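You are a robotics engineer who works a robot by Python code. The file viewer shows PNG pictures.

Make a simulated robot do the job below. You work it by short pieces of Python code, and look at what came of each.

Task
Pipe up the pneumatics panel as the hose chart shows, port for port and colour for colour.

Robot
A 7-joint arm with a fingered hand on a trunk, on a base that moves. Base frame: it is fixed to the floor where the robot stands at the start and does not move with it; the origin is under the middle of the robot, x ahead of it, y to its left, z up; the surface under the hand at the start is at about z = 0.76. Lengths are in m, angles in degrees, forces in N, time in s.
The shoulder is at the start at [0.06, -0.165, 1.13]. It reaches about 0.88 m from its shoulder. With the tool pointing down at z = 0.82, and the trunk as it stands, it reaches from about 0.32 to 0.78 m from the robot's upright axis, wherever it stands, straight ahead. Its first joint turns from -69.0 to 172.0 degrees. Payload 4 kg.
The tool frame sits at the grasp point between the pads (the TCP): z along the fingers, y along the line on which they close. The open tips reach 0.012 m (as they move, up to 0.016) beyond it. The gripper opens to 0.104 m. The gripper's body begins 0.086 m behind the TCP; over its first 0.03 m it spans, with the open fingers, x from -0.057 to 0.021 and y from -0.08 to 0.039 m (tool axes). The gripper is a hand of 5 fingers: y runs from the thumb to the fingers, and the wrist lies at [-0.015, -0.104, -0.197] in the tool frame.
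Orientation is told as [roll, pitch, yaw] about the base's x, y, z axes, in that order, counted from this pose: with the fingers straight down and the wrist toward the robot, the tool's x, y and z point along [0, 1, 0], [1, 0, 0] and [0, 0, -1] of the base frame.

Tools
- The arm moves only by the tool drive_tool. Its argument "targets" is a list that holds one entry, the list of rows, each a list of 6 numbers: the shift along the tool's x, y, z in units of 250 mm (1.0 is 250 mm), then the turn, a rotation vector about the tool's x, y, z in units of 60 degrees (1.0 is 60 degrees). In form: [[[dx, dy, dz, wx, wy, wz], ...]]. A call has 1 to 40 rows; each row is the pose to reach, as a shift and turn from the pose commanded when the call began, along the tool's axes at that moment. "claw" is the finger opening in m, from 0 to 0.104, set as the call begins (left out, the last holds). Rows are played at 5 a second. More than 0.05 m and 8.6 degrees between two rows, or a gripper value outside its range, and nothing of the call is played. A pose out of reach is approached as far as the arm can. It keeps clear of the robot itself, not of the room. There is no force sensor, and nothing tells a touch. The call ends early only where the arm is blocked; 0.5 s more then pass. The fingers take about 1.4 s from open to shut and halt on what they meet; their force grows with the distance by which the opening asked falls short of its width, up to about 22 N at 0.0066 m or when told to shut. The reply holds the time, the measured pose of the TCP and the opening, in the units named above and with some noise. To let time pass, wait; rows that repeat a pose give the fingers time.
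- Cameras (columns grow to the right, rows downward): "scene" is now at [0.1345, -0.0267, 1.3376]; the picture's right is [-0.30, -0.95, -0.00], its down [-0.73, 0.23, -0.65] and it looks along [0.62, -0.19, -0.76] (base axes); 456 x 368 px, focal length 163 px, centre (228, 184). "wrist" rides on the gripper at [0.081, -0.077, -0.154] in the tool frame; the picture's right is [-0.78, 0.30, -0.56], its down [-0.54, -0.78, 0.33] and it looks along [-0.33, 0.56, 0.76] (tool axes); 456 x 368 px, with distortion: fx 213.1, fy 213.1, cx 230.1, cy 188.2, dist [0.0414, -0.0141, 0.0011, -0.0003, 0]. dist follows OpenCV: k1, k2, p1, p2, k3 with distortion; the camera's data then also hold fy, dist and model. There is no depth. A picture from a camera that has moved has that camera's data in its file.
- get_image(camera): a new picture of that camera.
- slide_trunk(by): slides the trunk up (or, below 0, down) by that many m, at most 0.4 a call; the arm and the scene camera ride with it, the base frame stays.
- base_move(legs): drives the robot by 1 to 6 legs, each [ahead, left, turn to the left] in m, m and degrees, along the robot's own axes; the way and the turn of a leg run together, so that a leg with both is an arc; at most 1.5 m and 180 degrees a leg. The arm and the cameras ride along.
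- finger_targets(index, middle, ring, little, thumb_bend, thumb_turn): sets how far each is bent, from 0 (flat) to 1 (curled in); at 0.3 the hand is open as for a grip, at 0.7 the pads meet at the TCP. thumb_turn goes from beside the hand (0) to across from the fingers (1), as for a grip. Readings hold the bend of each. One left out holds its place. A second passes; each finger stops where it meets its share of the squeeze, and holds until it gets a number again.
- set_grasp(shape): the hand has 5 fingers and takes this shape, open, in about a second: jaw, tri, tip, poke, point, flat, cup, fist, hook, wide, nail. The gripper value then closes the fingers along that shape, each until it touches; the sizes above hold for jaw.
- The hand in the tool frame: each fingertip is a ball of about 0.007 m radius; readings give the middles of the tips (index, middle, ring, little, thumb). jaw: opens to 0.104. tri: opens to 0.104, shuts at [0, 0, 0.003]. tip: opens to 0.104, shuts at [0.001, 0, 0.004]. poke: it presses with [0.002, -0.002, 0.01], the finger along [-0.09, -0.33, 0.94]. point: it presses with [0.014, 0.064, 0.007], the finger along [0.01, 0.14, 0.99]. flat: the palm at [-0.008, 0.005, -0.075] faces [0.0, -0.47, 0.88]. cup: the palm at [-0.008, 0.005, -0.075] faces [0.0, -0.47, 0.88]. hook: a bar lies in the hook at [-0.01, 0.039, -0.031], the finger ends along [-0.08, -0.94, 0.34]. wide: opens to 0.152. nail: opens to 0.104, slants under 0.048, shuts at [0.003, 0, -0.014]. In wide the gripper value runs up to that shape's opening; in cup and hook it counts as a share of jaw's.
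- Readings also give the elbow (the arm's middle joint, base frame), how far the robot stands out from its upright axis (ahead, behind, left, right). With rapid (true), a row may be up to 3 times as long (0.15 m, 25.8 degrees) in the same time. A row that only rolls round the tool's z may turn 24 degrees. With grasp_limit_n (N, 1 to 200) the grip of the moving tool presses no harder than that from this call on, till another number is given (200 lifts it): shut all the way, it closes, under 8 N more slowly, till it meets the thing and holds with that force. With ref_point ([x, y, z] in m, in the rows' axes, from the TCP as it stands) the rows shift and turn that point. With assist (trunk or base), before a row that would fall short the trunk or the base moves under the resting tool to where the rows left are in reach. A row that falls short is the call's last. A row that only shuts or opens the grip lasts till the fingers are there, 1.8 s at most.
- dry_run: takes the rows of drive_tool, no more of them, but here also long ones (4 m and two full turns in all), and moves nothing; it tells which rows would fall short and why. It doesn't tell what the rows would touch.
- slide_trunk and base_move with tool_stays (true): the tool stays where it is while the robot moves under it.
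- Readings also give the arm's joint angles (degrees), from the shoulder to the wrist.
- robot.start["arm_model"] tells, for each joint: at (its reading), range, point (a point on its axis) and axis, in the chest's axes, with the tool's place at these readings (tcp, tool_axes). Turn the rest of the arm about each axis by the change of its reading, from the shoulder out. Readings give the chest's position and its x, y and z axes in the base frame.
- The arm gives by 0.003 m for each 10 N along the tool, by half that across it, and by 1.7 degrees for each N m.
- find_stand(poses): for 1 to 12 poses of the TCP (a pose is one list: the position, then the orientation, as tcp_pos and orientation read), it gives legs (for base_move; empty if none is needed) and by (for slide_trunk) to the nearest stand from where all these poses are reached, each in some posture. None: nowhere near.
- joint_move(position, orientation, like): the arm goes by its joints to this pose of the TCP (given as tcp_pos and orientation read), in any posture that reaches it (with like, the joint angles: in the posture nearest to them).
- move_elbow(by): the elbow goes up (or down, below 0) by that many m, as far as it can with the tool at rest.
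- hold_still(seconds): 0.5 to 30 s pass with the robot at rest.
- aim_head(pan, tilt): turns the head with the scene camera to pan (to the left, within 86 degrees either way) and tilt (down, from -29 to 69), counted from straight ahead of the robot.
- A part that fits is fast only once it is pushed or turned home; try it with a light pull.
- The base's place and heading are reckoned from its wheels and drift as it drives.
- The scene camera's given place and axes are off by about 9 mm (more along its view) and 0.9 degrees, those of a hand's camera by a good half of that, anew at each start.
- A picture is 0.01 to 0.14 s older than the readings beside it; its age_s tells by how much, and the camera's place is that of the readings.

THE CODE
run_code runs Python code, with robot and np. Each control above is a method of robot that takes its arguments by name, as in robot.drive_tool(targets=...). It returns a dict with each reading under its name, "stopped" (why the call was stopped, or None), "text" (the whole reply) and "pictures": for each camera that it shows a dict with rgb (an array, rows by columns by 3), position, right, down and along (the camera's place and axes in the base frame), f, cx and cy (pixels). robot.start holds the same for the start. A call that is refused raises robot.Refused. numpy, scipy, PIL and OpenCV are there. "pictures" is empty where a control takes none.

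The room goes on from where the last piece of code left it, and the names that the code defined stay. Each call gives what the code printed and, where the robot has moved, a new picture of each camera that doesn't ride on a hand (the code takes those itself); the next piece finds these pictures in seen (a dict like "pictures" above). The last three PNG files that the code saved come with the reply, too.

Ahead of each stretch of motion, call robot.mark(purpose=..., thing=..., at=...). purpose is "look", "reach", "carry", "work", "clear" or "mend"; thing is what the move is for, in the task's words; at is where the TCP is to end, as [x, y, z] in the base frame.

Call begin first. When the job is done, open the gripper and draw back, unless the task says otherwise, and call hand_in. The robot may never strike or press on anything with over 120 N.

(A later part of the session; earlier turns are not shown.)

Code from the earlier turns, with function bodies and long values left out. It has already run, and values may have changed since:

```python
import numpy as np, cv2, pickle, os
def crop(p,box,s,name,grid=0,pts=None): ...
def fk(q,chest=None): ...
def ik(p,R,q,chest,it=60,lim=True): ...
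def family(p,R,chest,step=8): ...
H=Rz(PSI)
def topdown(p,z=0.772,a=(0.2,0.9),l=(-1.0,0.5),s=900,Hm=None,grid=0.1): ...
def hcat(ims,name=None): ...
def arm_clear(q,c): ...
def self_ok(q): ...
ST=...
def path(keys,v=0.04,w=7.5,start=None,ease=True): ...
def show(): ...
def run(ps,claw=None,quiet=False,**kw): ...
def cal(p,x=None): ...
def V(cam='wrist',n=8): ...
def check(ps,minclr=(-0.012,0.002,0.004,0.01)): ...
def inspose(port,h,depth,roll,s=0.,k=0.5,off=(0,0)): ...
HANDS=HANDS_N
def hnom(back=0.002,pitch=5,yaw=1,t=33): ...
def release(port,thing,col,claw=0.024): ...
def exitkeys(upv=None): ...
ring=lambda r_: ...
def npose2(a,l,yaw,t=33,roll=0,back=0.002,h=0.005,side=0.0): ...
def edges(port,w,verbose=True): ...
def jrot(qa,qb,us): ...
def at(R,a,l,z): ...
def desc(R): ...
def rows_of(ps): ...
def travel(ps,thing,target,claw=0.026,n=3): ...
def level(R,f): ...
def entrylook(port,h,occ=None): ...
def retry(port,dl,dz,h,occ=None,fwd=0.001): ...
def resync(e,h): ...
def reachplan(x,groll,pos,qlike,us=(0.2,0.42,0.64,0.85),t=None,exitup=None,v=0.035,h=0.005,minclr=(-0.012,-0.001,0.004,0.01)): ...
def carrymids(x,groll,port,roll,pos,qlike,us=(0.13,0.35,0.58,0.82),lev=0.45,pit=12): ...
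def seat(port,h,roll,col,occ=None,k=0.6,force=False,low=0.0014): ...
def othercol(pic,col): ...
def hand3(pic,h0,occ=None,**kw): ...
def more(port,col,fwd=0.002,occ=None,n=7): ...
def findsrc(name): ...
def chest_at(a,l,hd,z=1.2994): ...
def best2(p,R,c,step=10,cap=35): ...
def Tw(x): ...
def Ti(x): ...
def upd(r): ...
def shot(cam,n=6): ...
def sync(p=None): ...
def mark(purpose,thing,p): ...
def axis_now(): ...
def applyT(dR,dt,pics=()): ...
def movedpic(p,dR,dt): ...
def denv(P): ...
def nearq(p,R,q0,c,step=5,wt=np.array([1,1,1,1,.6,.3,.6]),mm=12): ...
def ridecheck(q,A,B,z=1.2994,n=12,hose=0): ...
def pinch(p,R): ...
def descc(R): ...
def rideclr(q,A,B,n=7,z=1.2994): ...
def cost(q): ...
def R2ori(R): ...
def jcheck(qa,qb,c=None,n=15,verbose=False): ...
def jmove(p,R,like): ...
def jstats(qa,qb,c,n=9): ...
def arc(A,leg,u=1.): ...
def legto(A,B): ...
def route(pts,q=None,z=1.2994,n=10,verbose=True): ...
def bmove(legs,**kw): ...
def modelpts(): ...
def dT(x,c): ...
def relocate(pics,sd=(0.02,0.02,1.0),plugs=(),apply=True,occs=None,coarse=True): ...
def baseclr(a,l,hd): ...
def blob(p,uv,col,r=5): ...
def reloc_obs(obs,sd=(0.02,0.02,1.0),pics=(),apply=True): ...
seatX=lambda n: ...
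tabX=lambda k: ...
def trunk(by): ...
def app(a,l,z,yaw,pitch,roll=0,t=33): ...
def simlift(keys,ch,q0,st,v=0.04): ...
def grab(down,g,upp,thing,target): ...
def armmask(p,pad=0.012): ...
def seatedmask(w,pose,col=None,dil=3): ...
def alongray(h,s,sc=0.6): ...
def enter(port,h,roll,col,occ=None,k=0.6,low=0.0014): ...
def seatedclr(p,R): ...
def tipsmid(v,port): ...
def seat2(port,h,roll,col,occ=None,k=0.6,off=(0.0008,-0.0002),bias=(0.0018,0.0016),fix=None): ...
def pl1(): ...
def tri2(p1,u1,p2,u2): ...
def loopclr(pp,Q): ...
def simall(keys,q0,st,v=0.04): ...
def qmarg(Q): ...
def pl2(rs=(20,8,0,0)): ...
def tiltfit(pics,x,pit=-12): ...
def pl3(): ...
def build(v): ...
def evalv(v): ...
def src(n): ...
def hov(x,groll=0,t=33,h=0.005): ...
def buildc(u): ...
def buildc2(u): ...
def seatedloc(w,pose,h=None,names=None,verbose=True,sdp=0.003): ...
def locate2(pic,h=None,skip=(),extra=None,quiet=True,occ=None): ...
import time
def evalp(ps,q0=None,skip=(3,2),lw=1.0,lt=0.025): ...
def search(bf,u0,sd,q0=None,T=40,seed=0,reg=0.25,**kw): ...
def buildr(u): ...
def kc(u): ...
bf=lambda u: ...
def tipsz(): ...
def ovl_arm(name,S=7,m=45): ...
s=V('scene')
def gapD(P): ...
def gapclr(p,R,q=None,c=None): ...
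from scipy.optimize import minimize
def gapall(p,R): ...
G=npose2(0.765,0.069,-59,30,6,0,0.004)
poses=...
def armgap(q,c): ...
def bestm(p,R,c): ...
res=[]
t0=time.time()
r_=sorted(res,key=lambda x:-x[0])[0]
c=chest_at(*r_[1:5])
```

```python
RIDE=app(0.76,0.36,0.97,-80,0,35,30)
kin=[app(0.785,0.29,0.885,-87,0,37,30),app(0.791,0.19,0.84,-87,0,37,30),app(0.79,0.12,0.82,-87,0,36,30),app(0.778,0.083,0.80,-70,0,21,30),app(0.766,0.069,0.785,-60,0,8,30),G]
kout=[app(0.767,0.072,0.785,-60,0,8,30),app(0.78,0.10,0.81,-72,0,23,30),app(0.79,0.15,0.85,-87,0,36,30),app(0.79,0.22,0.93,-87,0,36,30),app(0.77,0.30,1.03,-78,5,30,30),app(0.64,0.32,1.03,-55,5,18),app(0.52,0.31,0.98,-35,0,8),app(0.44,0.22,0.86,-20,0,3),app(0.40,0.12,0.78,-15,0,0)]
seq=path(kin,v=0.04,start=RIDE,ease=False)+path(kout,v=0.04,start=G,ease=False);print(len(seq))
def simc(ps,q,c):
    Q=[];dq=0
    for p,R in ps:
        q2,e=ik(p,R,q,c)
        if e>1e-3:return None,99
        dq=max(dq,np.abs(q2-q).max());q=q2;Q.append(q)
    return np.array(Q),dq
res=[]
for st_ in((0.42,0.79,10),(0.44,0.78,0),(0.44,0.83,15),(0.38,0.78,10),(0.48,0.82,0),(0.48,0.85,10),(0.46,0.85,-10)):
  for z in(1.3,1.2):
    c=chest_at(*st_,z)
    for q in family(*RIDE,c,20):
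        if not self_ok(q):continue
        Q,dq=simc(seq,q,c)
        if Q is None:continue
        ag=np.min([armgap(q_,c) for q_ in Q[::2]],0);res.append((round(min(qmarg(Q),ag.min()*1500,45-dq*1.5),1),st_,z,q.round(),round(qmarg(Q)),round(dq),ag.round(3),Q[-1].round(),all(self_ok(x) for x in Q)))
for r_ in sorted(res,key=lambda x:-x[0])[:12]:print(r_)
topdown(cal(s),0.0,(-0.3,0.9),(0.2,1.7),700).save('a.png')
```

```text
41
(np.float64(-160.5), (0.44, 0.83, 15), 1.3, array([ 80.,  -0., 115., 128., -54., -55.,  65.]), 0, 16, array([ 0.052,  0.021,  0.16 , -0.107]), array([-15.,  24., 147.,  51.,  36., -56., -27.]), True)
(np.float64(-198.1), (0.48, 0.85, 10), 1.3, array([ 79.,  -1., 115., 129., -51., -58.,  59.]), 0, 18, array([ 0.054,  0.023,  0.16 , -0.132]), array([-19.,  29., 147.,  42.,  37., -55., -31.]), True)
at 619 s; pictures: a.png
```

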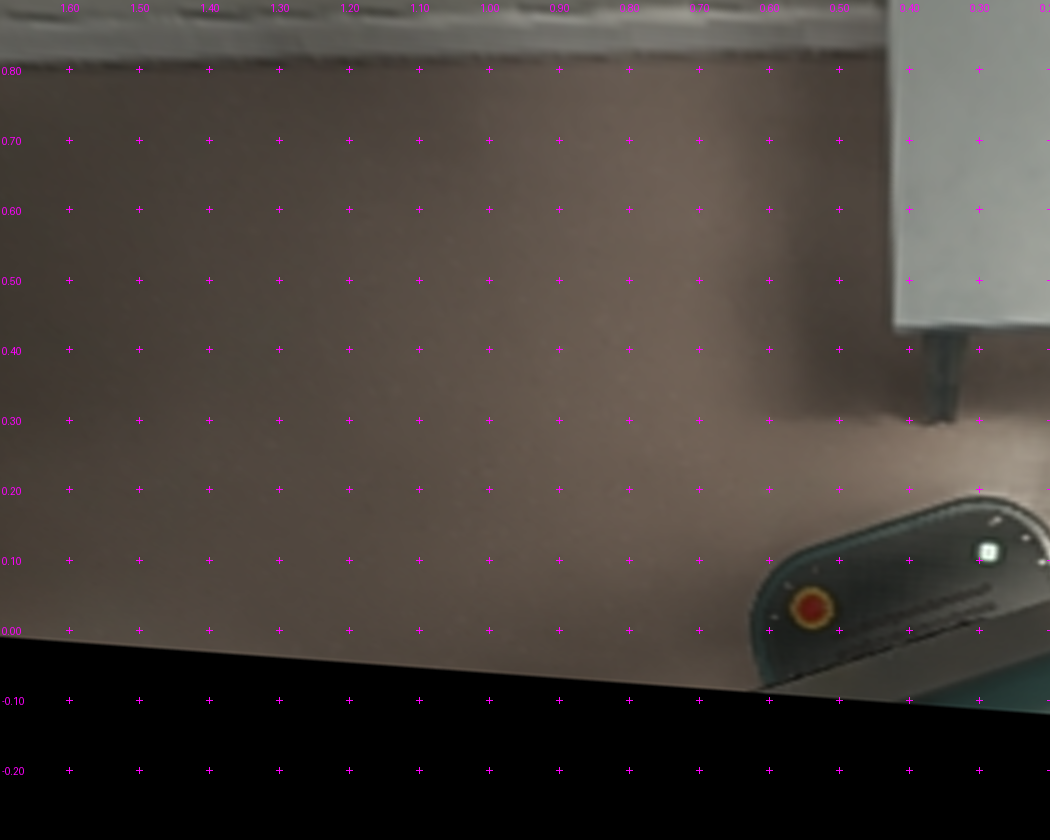

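```python
c=chest_at(0.44,0.80,5,1.3)
for nm,P_ in(('ride',RIDE),('out',kin[0]),('mid',kin[2]),('G',G),('lift',kout[4]),('lay1',kout[6]),('lay',kout[8]),('P1',poses['P1'])):
    print(nm)
    for q in family(*P_,c,20):
        if self_ok(q) and armgap(q,c).min()>0.005 and q[5]<0:print('   ',q.round(),round(qmarg(q[None])),armgap(q,c).round(3),(H.T@fk(q,c)[2][3]).round(2))
```

```text
ride
    [ 118.  104. -145.  130.   48.  -90. -133.] 2 [0.148 0.159 0.41  0.09 ] [0.49 0.3  1.25]
    [ -62.   76.   35.  130.   48.  -90. -133.] 4 [0.148 0.159 0.41  0.09 ] [0.49 0.3  1.25]
    [ -39.   60.   24.  130.   39. -103. -146.] 12 [0.151 0.164 0.39  0.095] [0.45 0.33 1.16]
    [ -28.   44.   24.  130.   26. -113. -163.] 2 [0.174 0.184 0.35  0.096] [0.44 0.38 1.08]
    [   2.   -1.   43.  130.  -24. -114.  137.] 1 [0.218 0.223 0.389 0.083] [0.54 0.63 0.96]
    [-47. 145. -26. 130.  50. -29. -79.] 2 [0.214 0.215 0.443 0.035] [0.74 0.45 1.47]
    [-37. 129. -23. 130.  57. -45. -97.] 18 [0.203 0.205 0.437 0.066] [0.68 0.37 1.45]
    [ -23.  113.  -26.  130.   57.  -60. -110.] 29 [0.188 0.191 0.429 0.075] [0.61 0.32 1.41]
    [  22.   99.  -60.  130.   54.  -76. -121.] 29 [0.168 0.174 0.419 0.084] [0.54 0.29 1.33]
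out
    [ -36.   70.    8.  108.   42.  -80. -138.] 30 [0.094 0.106 0.311 0.063] [0.49 0.31 1.19]
    [ -30.   55.   14.  108.   32.  -90. -152.] 20 [0.113 0.122 0.305 0.067] [0.46 0.35 1.12]
    [ -23.   40.   22.  108.   20.  -97. -167.] 5 [0.129 0.135 0.3   0.068] [0.45 0.41 1.05]
    [  -5.   12.   39.  108.   -9. -101.  160.] 12 [0.153 0.154 0.301 0.06 ] [0.51 0.55 0.97]
    [  6.   1.  50. 108. -22. -96. 144.] 19 [0.164 0.163 0.305 0.053] [0.56 0.62 0.96]
    [-62. 132. -17. 108.  56. -27. -86.] 4 [0.146 0.141 0.337 0.031] [0.74 0.39 1.39]
    [ -55.  117.  -11.  108.   58.  -41. -103.] 11 [0.129 0.126 0.332 0.04 ] [0.68 0.34 1.37]
    [ -49.  101.   -4.  108.   55.  -55. -115.] 17 [0.11  0.113 0.325 0.049] [0.61 0.31 1.33]
    [ -41.   86.   -0.  108.   50.  -68. -126.] 25 [0.094 0.101 0.318 0.057] [0.54 0.29 1.27]
mid
    [  6.  27.  50.  68.  -7. -77. 148.] 24 [0.033 0.011 0.193 0.047] [0.57 0.47 1.01]
    [ 16.  21.  63.  68. -21. -75. 136.] 36 [0.042 0.018 0.193 0.041] [0.62 0.5  1.  ]
    [ 27.  17.  77.  68. -34. -69. 125.] 40 [0.049 0.025 0.195 0.035] [0.67 0.53 1.02]
    [ 38.  16.  90.  68. -46. -62. 116.] 39 [0.055 0.031 0.199 0.029] [0.72 0.54 1.05]
    [ 49.  17. 104.  68. -58. -53. 107.] 40 [0.06  0.035 0.204 0.013] [0.76 0.53 1.09]
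G
    [ 12.  32.  48.  43. -31. -59. 125.] 47 [0.027 0.008 0.126 0.039] [0.6  0.45 1.03]
    [ 19.  28.  64.  43. -46. -54. 118.] 51 [0.036 0.012 0.126 0.036] [0.63 0.47 1.02]
    [ 27.  25.  79.  43. -61. -48. 112.] 48 [0.044 0.017 0.127 0.032] [0.67 0.48 1.03]
    [ 34.  25.  95.  43. -76. -41. 108.] 48 [0.05  0.02  0.129 0.028] [0.7  0.49 1.05]
    [ 42.  26. 110.  43. -94. -34. 107.] 37 [0.053 0.023 0.132 0.024] [0.72 0.48 1.07]
    [  49.   30.  125.   43. -116.  -26.  111.] 22 [0.055 0.025 0.135 0.022] [0.74 0.47 1.1 ]
    [  55.   35.  141.   43. -146.  -21.  123.] 6 [0.056 0.025 0.138 0.021] [0.75 0.45 1.13]
lift
    [ 136.  116. -142.  126.   42. -109. -157.] 5 [0.139 0.149 0.41  0.078] [0.46 0.32 1.19]
    [ -44.   64.   38.  126.   42. -109. -157.] 6 [0.139 0.149 0.41  0.078] [0.46 0.32 1.19]
    [  24.   -3.   55.  126.  -45. -106.  109.] 9 [0.2   0.199 0.407 0.052] [0.66 0.65 0.99]
    [133.  19. 141. 126.  56. -13. -85.] 6 [0.216 0.213 0.474 0.009] [0.77 0.53 1.5 ]
    [ 144.   33.  146.  126.   70.  -29. -108.] 1 [0.207 0.204 0.472 0.047] [0.71 0.45 1.52]
    [ -23.  133.  -32.  126.   70.  -46. -118.] 14 [0.197 0.194 0.466 0.055] [0.64 0.38 1.5 ]
    [  -6.  118.  -36.  126.   66.  -63. -127.] 29 [0.186 0.185 0.458 0.063] [0.57 0.33 1.45]
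    [  27.  106.  -57.  126.   61.  -80. -135.] 35 [0.173 0.175 0.448 0.07 ] [0.52 0.3  1.37]
    [  97.  105. -115.  126.   53.  -95. -145.] 20 [0.155 0.16  0.437 0.076] [0.48 0.29 1.28]
lay1
    [ 42.   6. 130. 142.   1. -91.  -5.] 4 [0.244 0.259 0.398 0.04 ] [0.74 0.6  1.04]
    [ 86.  45. 135. 142. -13. -84. -63.] 4 [0.178 0.178 0.424 0.014] [0.76 0.4  1.27]
    [108.  57. 126. 142. -15. -80. -82.] 4 [0.187 0.193 0.431 0.074] [0.7  0.35 1.34]
    [ -37.  115.  -77.  142.  -16.  -74. -101.] 4 [0.216 0.226 0.439 0.159] [0.62 0.32 1.4 ]
    [ 143.   65.  103.  142.  -16.  -74. -101.] 4 [0.216 0.226 0.44  0.159] [0.62 0.32 1.4 ]
    [   7.  116. -109.  142.  -15.  -69. -121.] 4 [0.237 0.251 0.447 0.237] [0.52 0.32 1.43]
    [  39.  125. -129.  142.  -12.  -65. -141.] 4 [0.251 0.267 0.454 0.237] [0.42 0.34 1.43]
    [  59.  138. -136.  142.   -7.  -62. -162.] 4 [0.262 0.278 0.458 0.237] [0.32 0.38 1.41]
lay
    [-49.  11.  65.  68.  79. -18.  17.] 17 [0.319 0.337 0.357 0.237] [0.28 0.53 1.07]
    [-38.   8.  80.  68.  70. -29.   9.] 28 [0.315 0.333 0.352 0.237] [0.32 0.55 1.03]
    [-27.   7.  96.  68.  60. -40.   1.] 30 [0.309 0.327 0.345 0.237] [0.36 0.56 1.  ]
    [-17.  10. 111.  68.  51. -49.  -9.] 33 [0.298 0.317 0.337 0.237] [0.42 0.55 0.98]
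    [ -7.  15. 126.  68.  40. -57. -19.] 21 [0.279 0.297 0.324 0.237] [0.47 0.53 0.98]
    [  1.  22. 140.  68.  29. -64. -29.] 7 [0.236 0.252 0.302 0.237] [0.52 0.49 0.99]
    [169. 109.  60.  68. -31. -63. -88.] 1 [0.132 0.148 0.333 0.237] [0.51 0.32 1.17]
    [ -11.   71. -120.   68.  -31.  -63.  -88.] 27 [0.132 0.148 0.333 0.237] [0.51 0.32 1.17]
    [135. 108. 109.  68. -42. -56. -99.] 35 [0.181 0.197 0.343 0.237] [0.46 0.31 1.21]
    [-45.  72. -71.  68. -42. -56. -99.] 21 [0.182 0.197 0.343 0.237] [0.46 0.31 1.21]
    [ -66.   24.   36.   68.  -95.   -5. -136.] 0 [0.321 0.338 0.364 0.237] [0.26 0.46 1.16]
    [-58.  17.  51.  68.  91.  -7.  21.] 8 [0.321 0.339 0.362 0.237] [0.26 0.5  1.12]
P1
    [-46.  28.  54.  79.  54. -30.  51.] 20 [0.142 0.159 0.253 0.237] [0.33 0.45 1.09]
    [-34.  21.  65.  79.  50. -41.  37.] 32 [0.138 0.155 0.246 0.237] [0.36 0.48 1.04]
    [-22.  17.  77.  79.  44. -50.  24.] 40 [0.132 0.149 0.239 0.237] [0.41 0.5  1.  ]
    [ -9.  16.  89.  79.  36. -59.  12.] 39 [0.124 0.141 0.232 0.237] [0.47 0.52 0.98]
    [  4.  17. 101.  79.  27. -66.  -1.] 40 [0.115 0.133 0.227 0.234] [0.54 0.52 0.98]
    [ 16.  20. 113.  79.  16. -70. -14.] 34 [0.103 0.121 0.222 0.17 ] [0.61 0.5  1.  ]
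    [ 28.  26. 124.  79.   6. -73. -28.] 23 [0.088 0.106 0.222 0.118] [0.66 0.48 1.03]
    [ 39.  34. 134.  79.  -6. -73. -42.] 13 [0.073 0.091 0.227 0.084] [0.69 0.44 1.08]
    [ 50.  43. 143.  79. -16. -70. -55.] 4 [0.059 0.075 0.232 0.072] [0.71 0.41 1.13]
    [ -31.   93.  -69.   79.  -50.  -41. -106.] 35 [0.108 0.124 0.259 0.232] [0.55 0.29 1.29]
    [ 149.   87.  111.   79.  -50.  -41. -106.] 21 [0.108 0.124 0.259 0.231] [0.55 0.29 1.29]
    [ 113.  135. -145.   79.   30.  -11.  108.] 2 [0.142 0.159 0.264 0.237] [0.33 0.37 1.19]
    [ 123.  144. -136.   79.   52.  -20.   69.] 3 [0.143 0.16  0.26  0.237] [0.32 0.41 1.14]
    [-57.  36.  44.  79.  52. -20.  69.] 9 [0.143 0.16  0.26  0.237] [0.32 0.41 1.14]
at 619 s; pictures: none, as the robot has not moved
```

```python
def seqs(u):
    out=app(0.78,0.285,0.875,u[5],u[6],u[7],30)
    kin=[app(0.791,0.19,0.84,-87,0,37,30),app(0.79,0.12,0.82,-87,0,36,30),app(0.778,0.083,0.80,-70,0,21,30),app(0.766,0.069,0.785,-60,0,8,30),G]
    kout=[app(0.767,0.072,0.785,-60,0,8,30),app(0.78,0.095,0.815,-72,0,23,30),app(0.79,0.13,0.87,-87,u[8]*0.3,36,30),app(0.79,0.19,0.98,-87,u[8],36,30),app(0.775,0.285,1.06,u[9],u[10],u[11],30)]
    return path(kin,v=0.045,w=12,start=out,ease=False)[::-1]+[out],path(kout,v=0.045,w=12,start=G,ease=False)
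def evs(u,verbose=False):
    c=chest_at(u[0],u[1],u[2],u[3]);qg,e=ik(*G,np.array([25,27,75,43,-55,-50,114.])+u[4]*np.array([0.5,-0.15,1,0,-1,0.4,-0.35]),c)
    if e>1e-3:return -200-e*1000
    A,B=seqs(u);Qa,da=simc(A,qg,c);Qb,db=simc(B,qg,c)
    if Qa is None or Qb is None:return -150
    Q=np.vstack([Qa,Qb]);ag=np.min([armgap(q_,c) for q_ in Q],0);hg=np.min([gapall(*p).min(1) for p in A[4:]+B[4:]],0)
    m=min(qmarg(Q),Q[:,3].min()-20)
    if verbose:print(Qa[::-2].round());print(Qb[::2].round(),Qb[-1].round());print('marg',m,ag.round(3),hg.round(3),da,db,baseclr(*u[:3]));return Qa,Qb
    return min(m,28)+min(ag.min()*1000,24)+min(hg[[0,1,3]].min()*1000,17)*1.5-(0 if all(self_ok(x) for x in Q) else 20)-0.03*np.abs(u[5:]-u0[5:]).sum()-abs(u[3]-1.3)*60-max(0,0.05-baseclr(*u[:3]))*1000-max(0,u[0]+0.24*(abs(np.cos(np.radians(u[2])))+abs(np.sin(np.radians(u[2]))))-0.77)*1000
u0=np.array([0.45,0.83,5,1.3,0,-85,-8,35,-12,-80,-20,30.]);sd=np.array([0.03,0.03,8,0.0,8,6,8,6,8,8,10,8])
rng=np.random.default_rng(1);u=u0.copy();best=evs(u);t0=time.time();print(best)
while time.time()-t0<50:
    c_=u+(rng.random(len(u))<0.35)*rng.normal(size=len(u))*sd*rng.choice([0.3,0.6,1]);s_=evs(c_)
    if s_>best:best,u=s_,c_
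print(best,u.round(3).tolist());Qa,Qb=evs(u,True);uS=u
```

```text
-24.002424066104066
30.37832033527154 [0.412, 0.793, 12.368, 1.3, 1.3, -84.357, -10.93, 33.134, -3.942, -71.475, 8.437, 32.599]
[[ 42.  -1.  89. 101. -49. -85. 107.]
 [ 38.   6.  92.  88. -44. -70. 114.]
 [ 34.  20.  93.  67. -44. -64. 119.]
 [ 28.  27.  88.  53. -47. -59. 111.]
 [ 21.  30.  80.  40. -56. -50. 116.]]
[[ 25.  27.  84.  52. -50. -56. 108.]
 [ 33.  23.  90.  66. -45. -65. 112.]
 [ 41.  18.  89.  83. -46. -77. 111.]
 [ 46.  14.  83.  97. -51. -90. 106.]
 [ 45.   4.  76. 116. -52. -94.  95.]] [ 42.  -2.  73. 127. -49. -92.  88.]
marg 19.94710348436199 [0.04  0.012 0.127 0.013] [ 0.029 -0.     0.038  0.017] 11.398945078095451 12.131984139346784 0.14966929726768213
at 619 s; pictures: none, as the robot has not moved
```

```python
A,B=seqs(uS)
for p in A[::-1]+B:
    D=gapall(*p);print(pinch(*p).round(3),D.min(1).round(3),D.argmin(1))
```

```text
[0.78  0.285 0.875] [0.059 0.032 0.103 0.018] [17 17 19 21]
[0.787 0.246 0.86 ] [0.041 0.022 0.073 0.02 ] [10 17  6 21]
[0.791 0.206 0.845] [0.032 0.001 0.051 0.018] [10 10 19  8]
[0.791 0.165 0.833] [0.032 0.001 0.04  0.018] [10 10  3  8]
[0.79  0.123 0.821] [0.032 0.015 0.038 0.018] [10 13  5 21]
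[0.785 0.097 0.809] [0.028 0.02  0.043 0.017] [10 12  5 21]
[0.779 0.085 0.801] [0.024 0.021 0.054 0.017] [10 16 11 21]
[0.771 0.073 0.793] [0.014 0.021 0.064 0.016] [11 16 11 21]
[0.765 0.069 0.766] [0.008 0.02  0.051 0.008] [11 16 12 17]
[0.772 0.079 0.798] [0.015 0.02  0.063 0.014] [11 16 11 21]
[0.779 0.093 0.812] [0.025 0.018 0.055 0.016] [10 12  5 21]
[0.785 0.108 0.834] [0.028 0.015 0.059 0.017] [10 12  5 21]
[0.79  0.128 0.866] [0.032 0.013 0.079 0.018] [10 13  3 21]
[0.79  0.147 0.904] [0.031 0.002 0.111 0.018] [10 13  3 21]
[0.79  0.166 0.942] [0.032 0.    0.149 0.017] [10 10  3 21]
[0.79  0.189 0.978] [ 0.032 -0.     0.184  0.017] [10 10  6 21]
[0.788 0.217 1.01 ] [0.029 0.003 0.215 0.02 ] [10 10  6  8]
[0.782 0.25  1.037] [0.036 0.022 0.245 0.026] [10  7  6  8]
[0.775 0.285 1.06 ] [0.054 0.048 0.275 0.034] [7 7 6 8]
at 619 s; pictures: none, as the robot has not moved
```

```python
for l_ in(0.07,0.09,0.11):
    def f(u):
        D=gapall(*app(u[0]/100,l_,0.9,u[1],u[2],u[3],30))[[0,1,3]];return 0.002*np.log(np.exp(-D/0.002).sum())+2e-6*((u[1]+70)**2+u[2]**2+(u[3]-15)**2)
    r_=minimize(f,[78.5,-80,0,30],method='Nelder-Mead',options=dict(maxiter=600));u=r_.x;D=gapall(*app(u[0]/100,l_,0.9,u[1],u[2],u[3],30));print(l_,u.round(1),D.min(1).round(3),D.argmin(1))
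def seqs(u):
    out=app(0.775,0.27,1.17,u[5],u[6],u[7],30)
    kin=[app(0.781,0.15,1.155,(u[5]-72)/2,(u[6]+u[8])/2,(u[7]+28)/2,30),app(0.781,0.09,1.07,-72,u[8],28,30),app(0.781,0.083,0.93,-72,(u[8]-5)/2,28,30),app(0.779,0.08,0.825,-71,-5,26,30),app(0.766,0.069,0.785,-60,0,8,30),G]
    return path(kin,v=0.045,w=12,start=out,ease=False)[::-1]+[out]
def evs(u,verbose=False):
    c=chest_at(u[0],u[1],u[2],u[3]);qg,e=ik(*G,np.array([25,27,75,43,-55,-50,114.])+u[4]*np.array([0.5,-0.15,1,0,-1,0.4,-0.35]),c)
    if e>1e-3:return -200-e*1000
    A=seqs(u);Q,da=simc(A,qg,c)
    if Q is None:return -150
    ag=np.min([armgap(q_,c) for q_ in Q],0);hg=np.min([gapall(*p).min(1) for p in A[2:]],0)
    m=min(qmarg(Q),Q[:,3].min()-15)
    if verbose:
        for p,q in list(zip(A,Q))[::-1]:print(pinch(*p).round(3),q.round(),gapall(*p).min(1).round(3),armgap(q,c).round(3),(H.T@fk(q,c)[2][3]).round(2))
        print('marg',m,ag.round(3),hg.round(3),da,baseclr(*u[:3]));return Q
    return min(m,28)+min(ag.min()*1000,24)+min(hg[[0,1,3]].min()*1000,17)*1.5-(0 if all(self_ok(x) for x in Q) else 20)-0.03*np.abs(u[5:]-u0[5:]).sum()-abs(u[3]-1.3)*60-max(0,0.05-baseclr(*u[:3]))*1000-max(0,u[0]+0.24*(abs(np.cos(np.radians(u[2])))+abs(np.sin(np.radians(u[2]))))-0.77)*1000
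u0=np.array([0.43,0.79,8,1.3,0,-65,10,22,0.]);sd=np.array([0.03,0.03,8,0.0,8,6,8,6,6])
rng=np.random.default_rng(1);u=u0.copy();best=evs(u);t0=time.time();print(best)
while time.time()-t0<40:
    c_=u+(rng.random(len(u))<0.35)*rng.normal(size=len(u))*sd*rng.choice([0.3,0.6,1]);s_=evs(c_)
    if s_>best:best,u=s_,c_
print(best,u.round(3).tolist());Qa=evs(u,True);uS=u
```

```text
0.07 [ 78.5 -93.9 -12.8  41. ] [0.028 0.033 0.137 0.027] [10 21  3  8]
0.09 [ 78.4 -67.9 -15.7  31.9] [0.026 0.029 0.139 0.024] [13 21  3  8]
0.11 [ 78.6 -96.4 -25.9  39.9] [0.029 0.027 0.127 0.026] [17 11  6  8]
30.297460483555458
54.30846655516224 [0.398, 0.787, 10.723, 1.3, 7.234, -61.17, 23.619, 9.064, -7.066]
[0.775 0.27  1.17 ] [ 40.  -2.  53. 127. -67. -84.  84.] [0.08  0.066 0.381 0.03 ] [0.255 0.253 0.452 0.04 ] [0.71 0.66 1.04]
[0.778 0.225 1.169] [ 45.   6.  58. 120. -64. -87.  81.] [0.062 0.043 0.375 0.026] [0.223 0.218 0.429 0.033] [0.74 0.62 1.07]
[0.78  0.18  1.163] [ 50.  14.  62. 111. -62. -89.  79.] [0.057 0.035 0.369 0.023] [0.196 0.187 0.413 0.018] [0.76 0.58 1.1 ]
[0.781 0.137 1.148] [ 55.  23.  66.  99. -61. -92.  80.] [0.052 0.03  0.36  0.021] [0.17  0.16  0.405 0.009] [0.77 0.53 1.13]
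[0.781 0.108 1.115] [ 57.  29.  71.  87. -61. -94.  83.] [0.035 0.025 0.334 0.022] [0.145 0.131 0.401 0.012] [0.76 0.49 1.15]
[0.781 0.091 1.074] [ 57.  32.  76.  79. -60. -93.  87.] [0.025 0.032 0.3   0.023] [0.118 0.101 0.394 0.02 ] [0.76 0.48 1.15]
[0.781 0.087 1.03 ] [ 54.  31.  80.  77. -58. -88.  89.] [0.024 0.029 0.258 0.024] [0.087 0.067 0.378 0.028] [0.75 0.48 1.14]
[0.781 0.085 0.986] [ 50.  30.  84.  74. -56. -83.  91.] [0.024 0.028 0.216 0.024] [0.06  0.036 0.35  0.032] [0.74 0.49 1.12]
[0.781 0.083 0.942] [ 47.  29.  87.  70. -54. -78.  93.] [0.024 0.02  0.175 0.025] [0.043 0.015 0.313 0.033] [0.73 0.49 1.1 ]
[0.781 0.082 0.897] [ 44.  29.  90.  65. -53. -73.  97.] [0.024 0.017 0.134 0.024] [0.039 0.011 0.274 0.035] [0.72 0.49 1.09]
[0.78  0.081 0.853] [ 40.  29.  92.  59. -52. -67. 100.] [0.024 0.017 0.096 0.024] [0.036 0.01  0.233 0.036] [0.7  0.48 1.08]
[0.777 0.078 0.814] [ 36.  29.  92.  51. -54. -60. 105.] [0.022 0.018 0.071 0.021] [0.034 0.009 0.193 0.036] [0.69 0.48 1.06]
[0.77  0.071 0.799] [ 31.  28.  88.  49. -58. -54. 107.] [0.013 0.021 0.071 0.017] [0.039 0.012 0.167 0.034] [0.67 0.48 1.05]
[0.765 0.069 0.766] [ 27.  29.  83.  38. -65. -48. 117.] [0.008 0.02  0.051 0.008] [0.04  0.014 0.128 0.033] [0.65 0.47 1.04]
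marg 20.619263224956427 [0.034 0.009 0.128 0.009] [0.022 0.017 0.071 0.021] 11.87857352146412 0.15218838094284592
at 619 s; pictures: none, as the robot has not moved
```

```python
def seqs(u):
    out=app(u[9]/100,0.27,1.165,u[5],u[6],u[7],30)
    kin=[app((u[9]+u[10])/200,0.16,1.155,(u[5]+u[12])/2,(u[6]+u[8])/2,(u[7]+u[14])/2,30),app(u[10]/100,u[11]/100+0.005,1.07,u[12],u[8],u[14],30),app(u[10]/100,u[11]/100,0.93,u[12],u[13],u[14],30),app(u[15]/100,0.08,0.825,u[16],u[17],u[18],30),app(0.766,0.069,0.785,-60,0,8,30),G]
    return path(kin,v=0.045,w=12,start=out,ease=False)[::-1]+[out]
def evs(u,verbose=False):
    c=chest_at(u[0],u[1],u[2],u[3]);qg,e=ik(*G,np.array([25,27,75,43,-55,-50,114.])+u[4]*np.array([0.5,-0.15,1,0,-1,0.4,-0.35]),c)
    if e>1e-3:return -200-e*1000
    A=seqs(u);Q,da=simc(A,qg,c)
    if Q is None:return -150
    AG=np.array([armgap(q_,c) for q_ in Q]);ag=AG.min(0);HG=np.array([gapall(*p).min(1) for p in A[2:]]);hg=HG.min(0)
    m=min(qmarg(Q),Q[:,3].min()-15)
    if verbose:
        for p,q in list(zip(A,Q))[::-1]:print(pinch(*p).round(3),q.round(),gapall(*p).min(1).round(3),armgap(q,c).round(3),(H.T@fk(q,c)[2][3]).round(2))
        print('marg',m,ag.round(3),hg.round(3),da,baseclr(*u[:3]));return Q
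    pen=np.clip(0.024-AG[:,:2].min(1),0,None).sum()*400+np.clip(0.033-AG[:,3],0,None).sum()*400+np.clip(0.021-HG[:,[0,1,3]].min(1),0,None).sum()*500
    return min(m,25)-pen-(0 if all(self_ok(x) for x in Q) else 20)-0.02*np.abs(u[5:]-u0[5:]).sum()-max(0,0.05-baseclr(*u[:3]))*1000-max(0,u[0]+0.24*(abs(np.cos(np.radians(u[2])))+abs(np.sin(np.radians(u[2]))))-0.77)*1000
u0=np.array([0.41,0.79,10,1.3,7,-61,23,9,5, 76.5,78.5,8.5,-80,8,28, 78.2,-76,3,24.]);sd=np.array([0.03,0.03,8,0.0,8,6,8,6,6, 0.6,0.3,1,5,6,5, 0.3,5,5,5])
rng=np.random.default_rng(2);u=u0.copy();best=evs(u);t0=time.time();print(best)
while time.time()-t0<110:
    c_=u+(rng.random(len(u))<0.25)*rng.normal(size=len(u))*sd*rng.choice([0.3,0.6,1]);s_=evs(c_)
    if s_>best:best,u=s_,c_
print(best,u.round(3).tolist());Qa=evs(u,True);uS=u
```

```text
-92.71701455124366
-1.4531972889513383 [0.385, 0.767, 15.547, 1.3, 3.816, -52.027, 21.001, 10.159, 14.574, 78.25, 79.046, 7.843, -77.444, 11.831, 28.984, 77.747, -75.6, 11.095, 22.178]
[0.782 0.27  1.165] [ 36.   3.  56. 131. -57. -90.  77.] [0.076 0.063 0.376 0.027] [0.242 0.242 0.422 0.06 ] [0.7  0.64 1.03]
[0.784 0.225 1.163] [ 39.  10.  61. 124. -55. -90.  78.] [0.061 0.038 0.368 0.025] [0.21  0.207 0.404 0.051] [0.72 0.6  1.05]
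[0.786 0.18  1.159] [ 42.  16.  65. 116. -53. -89.  82.] [0.049 0.029 0.36  0.023] [0.182 0.176 0.39  0.042] [0.73 0.57 1.07]
[0.788 0.138 1.145] [ 45.  21.  69. 107. -53. -87.  87.] [0.043 0.02  0.347 0.021] [0.155 0.147 0.381 0.034] [0.74 0.54 1.08]
[0.789 0.105 1.115] [ 45.  23.  73.  99. -52. -83.  94.] [0.037 0.018 0.319 0.019] [0.126 0.113 0.374 0.032] [0.74 0.53 1.09]
[0.79  0.084 1.076] [ 44.  25.  77.  93. -51. -79. 100.] [0.031 0.022 0.284 0.018] [0.097 0.079 0.365 0.03 ] [0.74 0.52 1.09]
[0.79  0.081 1.031] [ 42.  23.  81.  90. -49. -74. 102.] [0.031 0.018 0.242 0.018] [0.07  0.048 0.351 0.032] [0.73 0.52 1.07]
[0.79  0.079 0.986] [ 39.  22.  84.  86. -48. -70. 105.] [0.031 0.017 0.201 0.018] [0.052 0.027 0.316 0.033] [0.72 0.53 1.06]
[0.79  0.078 0.941] [ 36.  21.  87.  81. -47. -65. 108.] [0.031 0.016 0.159 0.018] [0.049 0.023 0.28  0.034] [0.71 0.53 1.05]
[0.789 0.079 0.896] [ 34.  21.  88.  75. -48. -60. 112.] [0.03  0.018 0.119 0.019] [0.049 0.024 0.24  0.033] [0.69 0.53 1.04]
[0.783 0.08  0.852] [ 30.  20.  89.  68. -51. -55. 118.] [0.026 0.019 0.083 0.017] [0.05  0.025 0.2   0.033] [0.68 0.53 1.03]
[0.774 0.078 0.814] [ 27.  22.  88.  60. -54. -53. 120.] [0.02  0.017 0.058 0.017] [0.046 0.02  0.168 0.035] [0.66 0.51 1.03]
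[0.769 0.072 0.8  ] [ 25.  25.  86.  54. -55. -55. 113.] [0.013 0.019 0.065 0.015] [0.043 0.015 0.158 0.035] [0.66 0.49 1.03]
[0.765 0.069 0.766] [ 22.  29.  84.  43. -59. -51. 116.] [0.008 0.02  0.051 0.008] [0.038 0.014 0.127 0.034] [0.64 0.47 1.03]
marg 25.019643896758183 [0.038 0.014 0.127 0.03 ] [0.02  0.016 0.058 0.017] 11.279708098155595 0.12030510765619518
at 619 s; pictures: none, as the robot has not moved
```

```python
L=[(k,(H.T@v_['position']).round(2).tolist(),(H.T@v_['along']).round(2).tolist()) for k,v_ in ST.views.items() if v_.get('cam')=='scene' and (H.T@v_['along'])[1]>0.2];print(L)
L2=[k for k,v_ in ST.views.items() if v_.get('cam')=='wrist' and (H.T@v_['along'])[1]>0.3];print(L2)
ims=[topdown(cal(ST.views[k]),0.0,(-0.6,0.9),(0.2,1.6),500) for k,_,_ in L[:3]]
if ims:hcat(ims,'a.png')
S3=(0.385,0.767,15.5);c3=chest_at(*S3,1.299)
RIDE=app(0.725,0.215,1.195,-50,20,8,30);qr,e=ik(*RIDE,Qa[-1].copy(),c3);print(qr.round(),e,gapall(*RIDE).min(1).round(3),armgap(qr,c3).round(3),(H.T@fk(qr,c3)[2][3]).round(2))
A0=axis_now();print(A0)
legs,X=route([A0,(0.0,0.70,16.5),S3],qr)
pr,Rr=fk(qr,ST.ch)[:2];print(pinch(pr,Rr),descc(Rr))
```

```text
[('S148', [0.29, -1.01, 1.51], [0.26, 0.6, -0.76]), ('S153', [0.29, -1.01, 1.51], [0.26, 0.6, -0.76]), ('S154', [0.29, -1.01, 1.51], [0.26, 0.6, -0.76])]
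['W1', 'W3', 'W4', 'W6', 'W7', 'W2', 'W8', 'W9', 'W10', 'W11', 'W12', 'W13', 'W14', 'W15', 'W16', 'W17', 'W18', 'W19', 'W20', 'W42', 'W44', 'W66', 'W67', 'W77', 'W78', 'W86', 'W136', 'W149', 'W150', 'W151', 'W152', 'W174', 'W186', 'W203', 'W250']
[ 38.  15.  65. 132. -48. -94.  62.] 0.00014955334120144809 [0.064 0.062 0.403 0.086] [0.205 0.209 0.374 0.062] [0.71 0.57 1.05]
(np.float64(-0.04141879300611242), np.float64(0.368976809984379), np.float64(17.24018049965917))
legs [[0.1357, 0.3048, -0.74], [0.3886, -0.0417, -1.0]] base clr [0.07 0.05 0.04 0.02 0.02 0.03 0.06 0.1  0.13 0.16 0.16 0.16 0.15 0.15 0.14 0.14 0.13 0.13 0.12 0.12] min a -0.04
hand [0.411 0.064 0.263 0.086] arm [0.225 0.189 0.41  0.062]
[[0.32, -0.17], [0.32, -0.1], [0.33, -0.03], [0.34, 0.05], [0.35, 0.12], [0.35, 0.15], [0.43, 0.17], [0.52, 0.18], [0.6, 0.2], [0.68, 0.21]] z 1.195
[ 0.3204 -0.166   1.1937] [-47.  17.   7.]
at 619 s; pictures: none, as the robot has not moved
```

```python
for k in L2:print(k,(H.T@ST.views[k]['position']).round(2),(H.T@ST.views[k]['along']).round(2),end=' | ')
cand=sorted(L2,key=lambda k:(H.T@ST.views[k]['along'])@np.array([0.6,-0.6,0]))[:4];print(cand)
hcat([crop(ST.views[k],(0,0,456,368),1.1,None) for k in cand],'a.png')
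hcat([topdown(cal(ST.views[k]),0.0,(-0.7,0.9),(0.2,1.6),340) for k in cand],'b.png')
```

```text
W1 [0.18 0.23 1.01] [ 0.77  0.56 -0.3 ] | W3 [0.18 0.23 1.18] [ 0.77  0.56 -0.3 ] | W4 [0.18 0.43 1.18] [ 0.77  0.56 -0.3 ] | W6 [ 0.5  -0.12  0.98] [ 0.46  0.36 -0.81] | W7 [ 0.5  -0.12  0.98] [ 0.46  0.36 -0.81] | W2 [0.18 0.23 1.01] [ 0.77  0.56 -0.3 ] | W8 [ 0.5  -0.12  0.94] [ 0.44  0.37 -0.82] | W9 [ 0.5  -0.12  0.94] [ 0.44  0.37 -0.81] | W10 [ 0.5  -0.12  0.98] [ 0.44  0.37 -0.82] | W11 [ 0.5  -0.12  0.94] [ 0.45  0.37 -0.81] | W12 [ 0.5  -0.12  0.97] [ 0.45  0.36 -0.82] | W13 [ 0.5  -0.12  0.97] [ 0.45  0.36 -0.82] | W14 [ 0.5  -0.12  0.94] [ 0.45  0.37 -0.81] | W15 [ 0.5  -0.12  0.94] [ 0.45  0.37 -0.82] | W16 [ 0.5  -0.12  0.95] [ 0.45  0.37 -0.82] | W17 [ 0.5  -0.12  0.94] [ 0.46  0.35 -0.82] | W18 [ 0.49 -0.11  0.93] [ 0.43  0.37 -0.82] | W19 [ 0.49 -0.11  0.93] [ 0.43  0.37 -0.82] | W20 [ 0.49 -0.11  0.96] [ 0.43  0.37 -0.82] | W42 [ 0.44 -0.17  0.95] [ 0.42  0.39 -0.82] | W44 [ 0.44 -0.17  0.93] [ 0.42  0.39 -0.82] | W66 [0.38 0.2  0.95] [ 0.03  0.57 -0.82] | W67 [0.38 0.2  0.93] [ 0.04  0.57 -0.82] | W77 [0.36 0.21 0.95] [ 0.45  0.35 -0.82] | W78 [0.36 0.22 0.93] [ 0.47  0.33 -0.82] | W86 [ 0.35 -0.04  0.95] [ 0.19  0.54 -0.82] | W136 [ 0.33 -0.2   0.95] [-0.06  0.57 -0.82] | W149 [ 0.57 -0.69  1.33] [ 0.41  0.47 -0.78] | W150 [ 0.6  -0.56  0.95] [ 0.22  0.52 -0.82] | W151 [ 0.6  -0.55  0.95] [ 0.21  0.53 -0.82] | W152 [ 0.46 -0.78  1.58] [0.15 0.99 0.07] | W174 [0.32 0.12 0.95] [ 0.38  0.42 -0.82] | W186 [0.37 0.14 0.95] [ 0.42  0.38 -0.82] | W203 [0.41 0.21 1.35] [ 0.88  0.42 -0.2 ] | W250 [ 0.34 -0.05  0.95] [ 0.48  0.31 -0.82] | ['W152', 'W136', 'W66', 'W67']
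at 619 s; pictures: b.png
```

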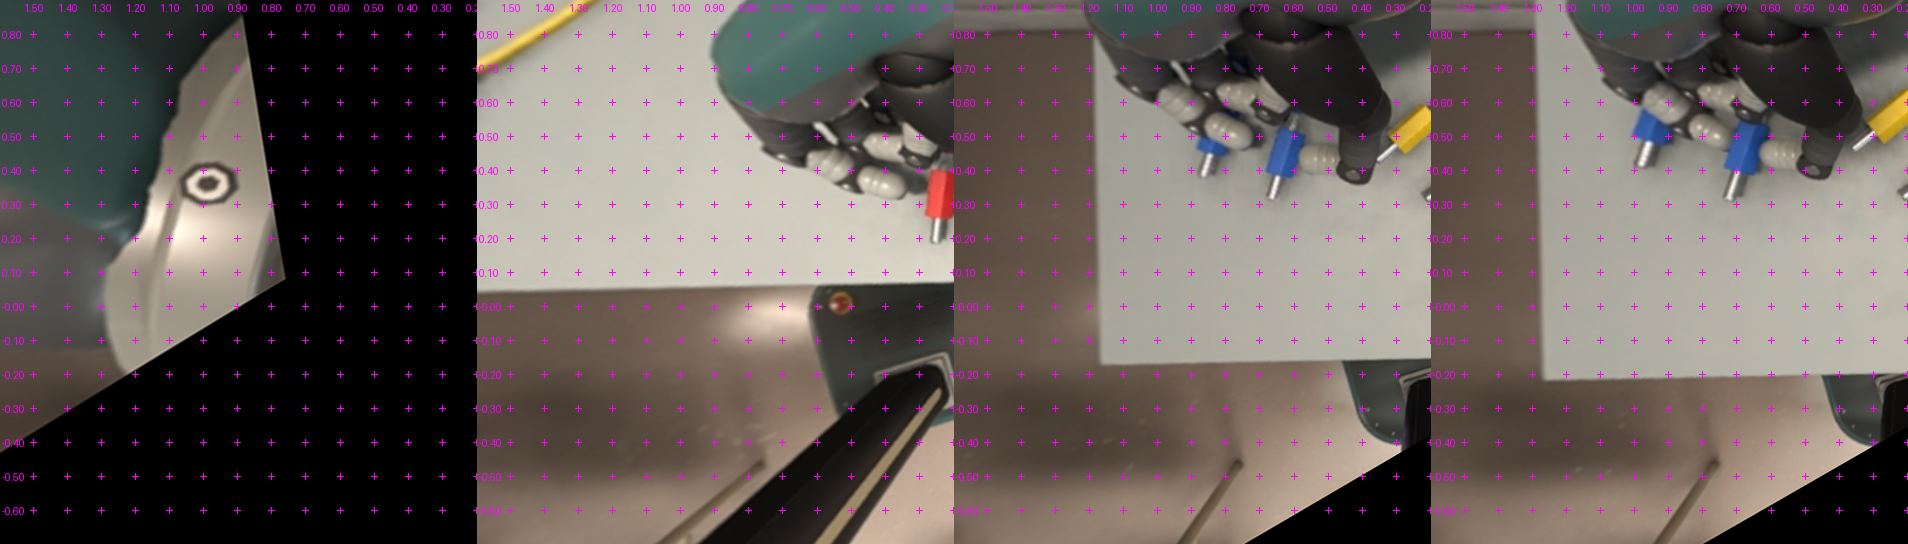

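```python
hcat([crop(ST.views[k],(0,0,456,368),1.4,None) for k in ('W66','W136','W152')],'a.png')
```

```text
at 619 s; pictures: a.png
```

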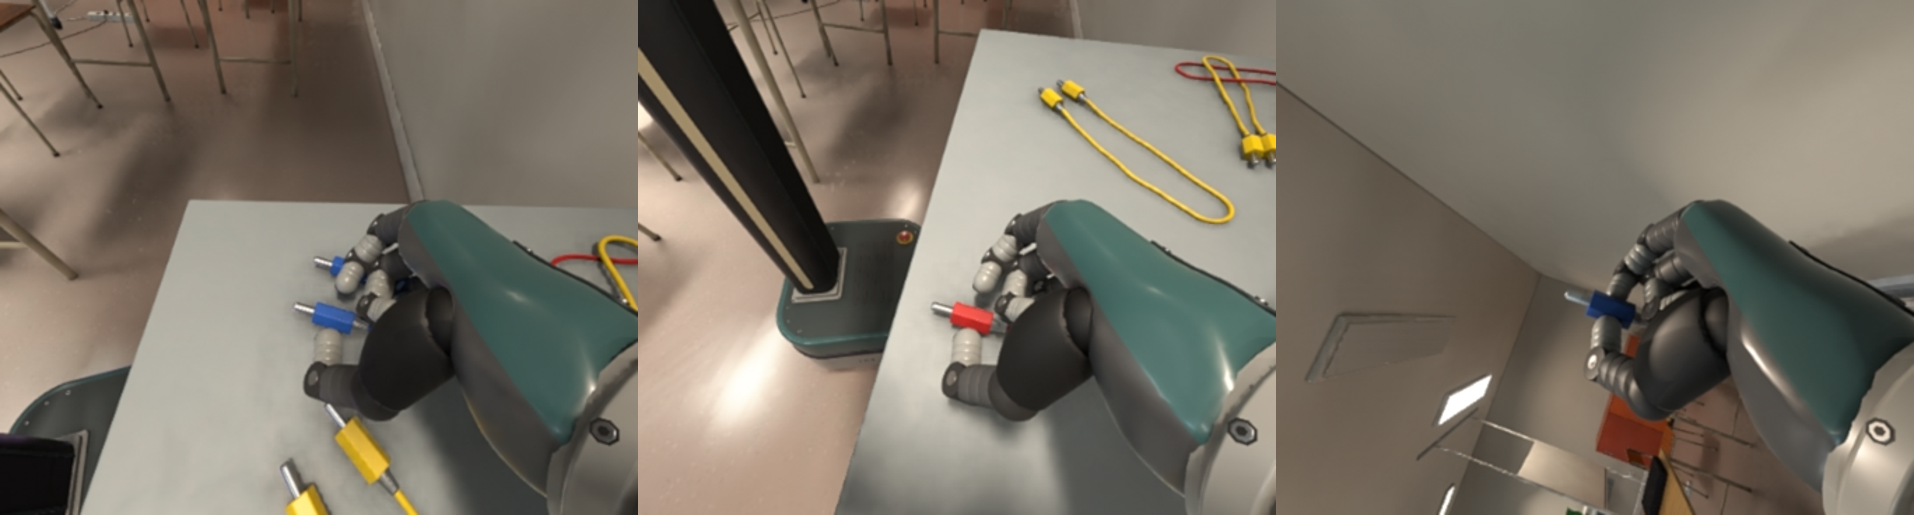

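```python
release('C1','red plug in C1','r',claw=0.026)
ks=exitkeys()+[app(0.555,-0.16,1.115,-4,4,6)]
ps=path(ks[:1],v=0.007,ease=False);ps+=path(ks[1:],v=0.03,w=8,ease=1,start=ps[-1]);check(ps,(-0.012,-0.001,0.004,0.01))
qa=ST.qend;jcheck(qa,qr,verbose=True)
for u_ in np.linspace(0,1,8):
    q=qa+(qr-qa)*u_;print((H.T@fk(q,ST.ch)[2][3]).round(2),arm_clear(q,ST.ch).round(2),loopclr([fk(q,ST.ch)[:2]],[q]))
```

```text
rows 7 hand [0.287 0.003 0.167 0.219] [0 0 3 0] arm [0.301 0.132 0.264 0.278] [6 0 0 0] margin 27.0 q [ -3.  54.  38.  96.  18. -88.  98.] elbow [ 0.16 -0.04  1.11]
   0.0 [ 0.555 -0.16   1.115] [-4.  4.  6.] [0.343 0.081 0.17  0.286] True
   0.14 [ 0.548 -0.164  1.156] [-5. 10.  2.] [0.38  0.118 0.188 0.293] True
   0.29 [ 0.528 -0.172  1.191] [-9. 16. -1.] [0.412 0.153 0.203 0.311] True
   0.43 [ 0.497 -0.181  1.217] [-14.  20.  -2.] [0.434 0.188 0.215 0.338] True
   0.57 [ 0.458 -0.188  1.231] [-21.  23.  -1.] [0.445 0.22  0.226 0.374] True
   0.71 [ 0.412 -0.191  1.231] [-30.  24.   1.] [0.443 0.248 0.237 0.414] True
   0.86 [ 0.365 -0.184  1.218] [-39.  22.   4.] [0.431 0.273 0.246 0.457] True
   1.0 [ 0.318 -0.167  1.194] [-47.  17.   8.] [0.41  0.298 0.263 0.499] True
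joint path hand [0.343 0.081 0.17  0.286] arm [0.213 0.218 0.296 0.349]
[ 0.16 -0.04  1.11] [0.3  0.22 0.3  0.35] {}
[ 0.17 -0.02  1.08] [0.27 0.24 0.32 0.37] {}
[0.19 0.01 1.06] [0.25 0.27 0.34 0.39] {}
[0.21 0.04 1.05] [0.23 0.29 0.35 0.41] {}
[0.23 0.07 1.04] [0.22 0.3  0.37 0.44] {}
[0.25 0.11 1.03] [0.21 0.29 0.38 0.46] {}
[0.27 0.15 1.04] [0.22 0.27 0.4  0.49] {}
[0.29 0.18 1.05] [0.22 0.26 0.41 0.49] {}
at 620 s; pictures: scene
```

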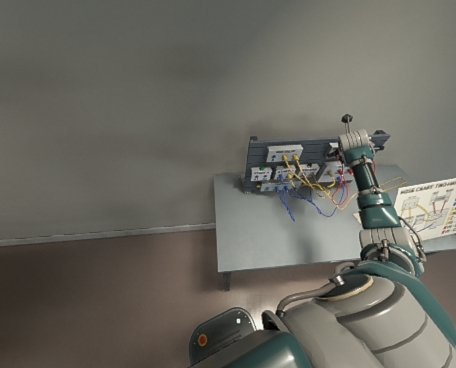

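```python
print(R2ori(ST.R),ST.r['orientation'])
if ST.ok and np.abs(np.array(R2ori(ST.R))-ST.r['orientation']).max()<0.2:
    run(ps,quiet=True)
    mark('reach','blue hose behind the panel',G[0])
    pr,Rr=fk(qr,ST.ch)[:2]
    jmove(pr,Rr,qr)
    s=V('scene');crop(s,(0,0,456,368),2.5,'a.png')
```

```text
[  32.9    5.3 -106. ] [32.9, 5.3, -106.0]
t 626.2 tcpH [ 0.3239 -0.1727  1.1864] err mm [ 0.1 -0.9 -0. ] deg [-0.17  0.05 -0.24] open 0.026 q [ 82.   3.  83. 133. -58. -56.  32.] elbowH [0.419 0.295 1.252] chest [0.0869, 0.3588, 1.2998] stopped None
   tips [0.0029, 0.0193, -0.0133] [0.0018, -0.0208, -0.0151] arm clr [0.43  0.252 0.417 0.383]
at 626 s; pictures: scene, a.png
```

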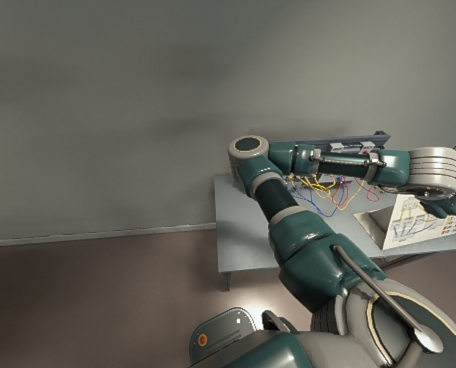

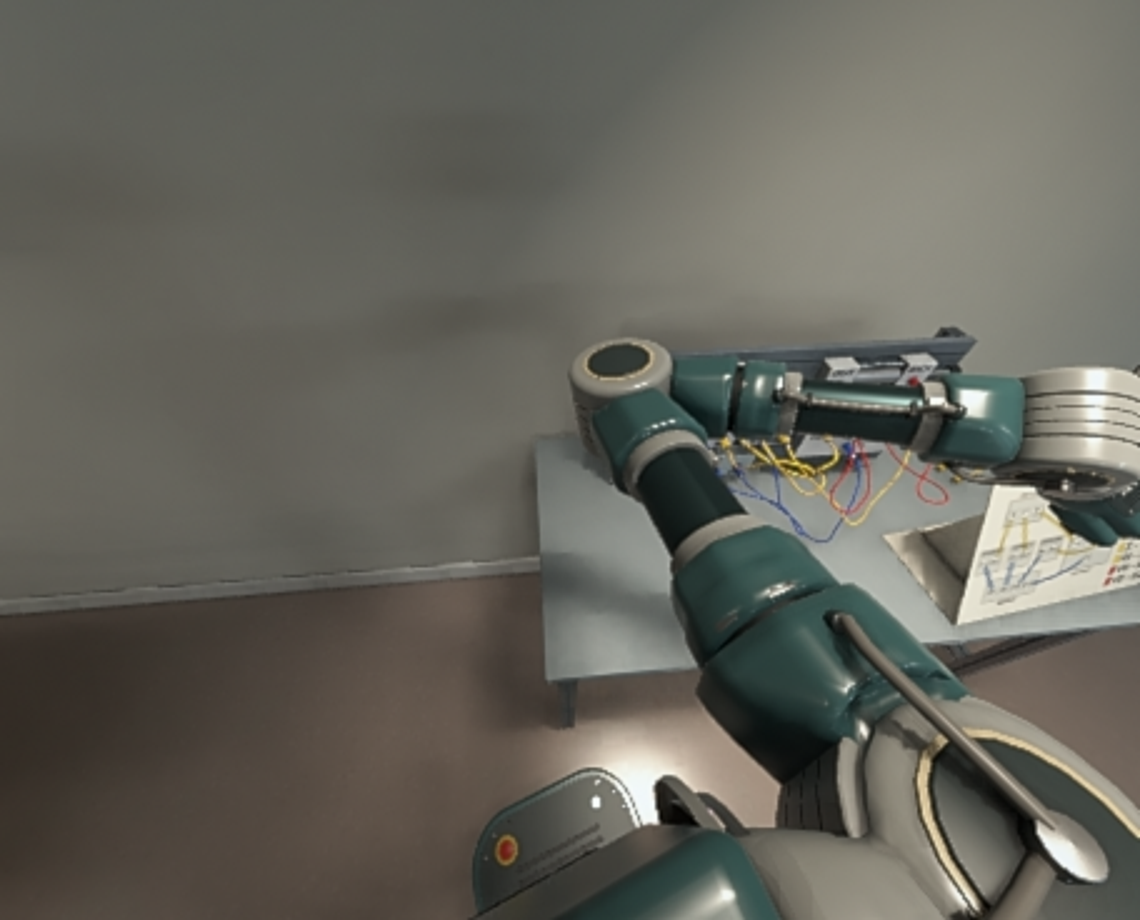

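```python
r=robot.move_elbow(by=-0.205);upd(r);show()
legs,X=route([axis_now(),(-0.04,0.68,16),S3],ST.q)
print(gapall(*fk(ST.q,c3)[:2]).min(1).round(3),armgap(ST.q,c3).round(3),(H.T@fk(ST.q,c3)[2][3]).round(3),r['stands out'])
```

```text
t 627.9 tcpH [ 0.3221 -0.1718  1.1872] err mm [-1.6  0.   0.8] deg [-0.24  0.13 -0.24] open 0.026 q [ 37.  16.  65. 133. -47. -95.  62.] elbowH [0.306 0.183 1.046] chest [0.086, 0.3584, 1.2998] stopped None
   tips [0.0029, 0.0193, -0.0133] [0.0018, -0.0208, -0.0151] arm clr [0.224 0.265 0.417 0.492]
legs [[0.0904, 0.2976, -1.24], [0.4327, -0.0316, -0.5]] base clr [0.07 0.06 0.05 0.04 0.04 0.04 0.06 0.09 0.12 0.15 0.15 0.15 0.14 0.14 0.14 0.13 0.13 0.13 0.12 0.12] min a -0.04
hand [0.413 0.066 0.267 0.089] arm [0.224 0.189 0.412 0.065]
[[0.31, -0.17], [0.31, -0.11], [0.31, -0.04], [0.3, 0.03], [0.3, 0.1], [0.3, 0.13], [0.39, 0.15], [0.49, 0.17], [0.58, 0.19], [0.67, 0.21]] z 1.198
[0.066 0.064 0.405 0.089] [0.205 0.208 0.37  0.065] [0.711 0.562 1.045] [0.335, 0.24, 0.24, 0.644]
at 628 s; pictures: scene
```

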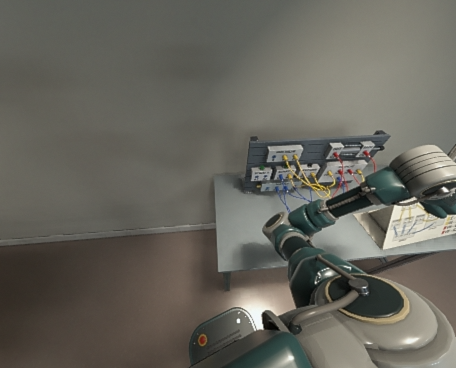

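```python
mark('reach','blue hose behind the panel',G[0])
r=bmove(legs)
r=robot.aim_head(pan=-62,tilt=48);upd(r)
s=V('scene');w=V()
hcat([crop(s,(0,0,456,368),2,None),crop(w,(0,0,456,368),2,None)],'a.png')
```

```text
axis [ 0.389  0.786 15.94 ] stopped None
t 632.9 tcpH [0.7365 0.2326 1.1877] err mm [-2.2 -1.8  2.1] deg [ 0.07  0.   -0.19] open 0.026 q [ 37.  16.  66. 133. -47. -95.  61.] elbowH [0.741 0.587 1.047] chest [0.6201, 0.6317, 1.2987] stopped None
   tips [0.0029, 0.0193, -0.0133] [0.0018, -0.0208, -0.0151] arm clr [0.286 0.208 0.769 0.06 ]
at 634 s; pictures: scene, a.png
```

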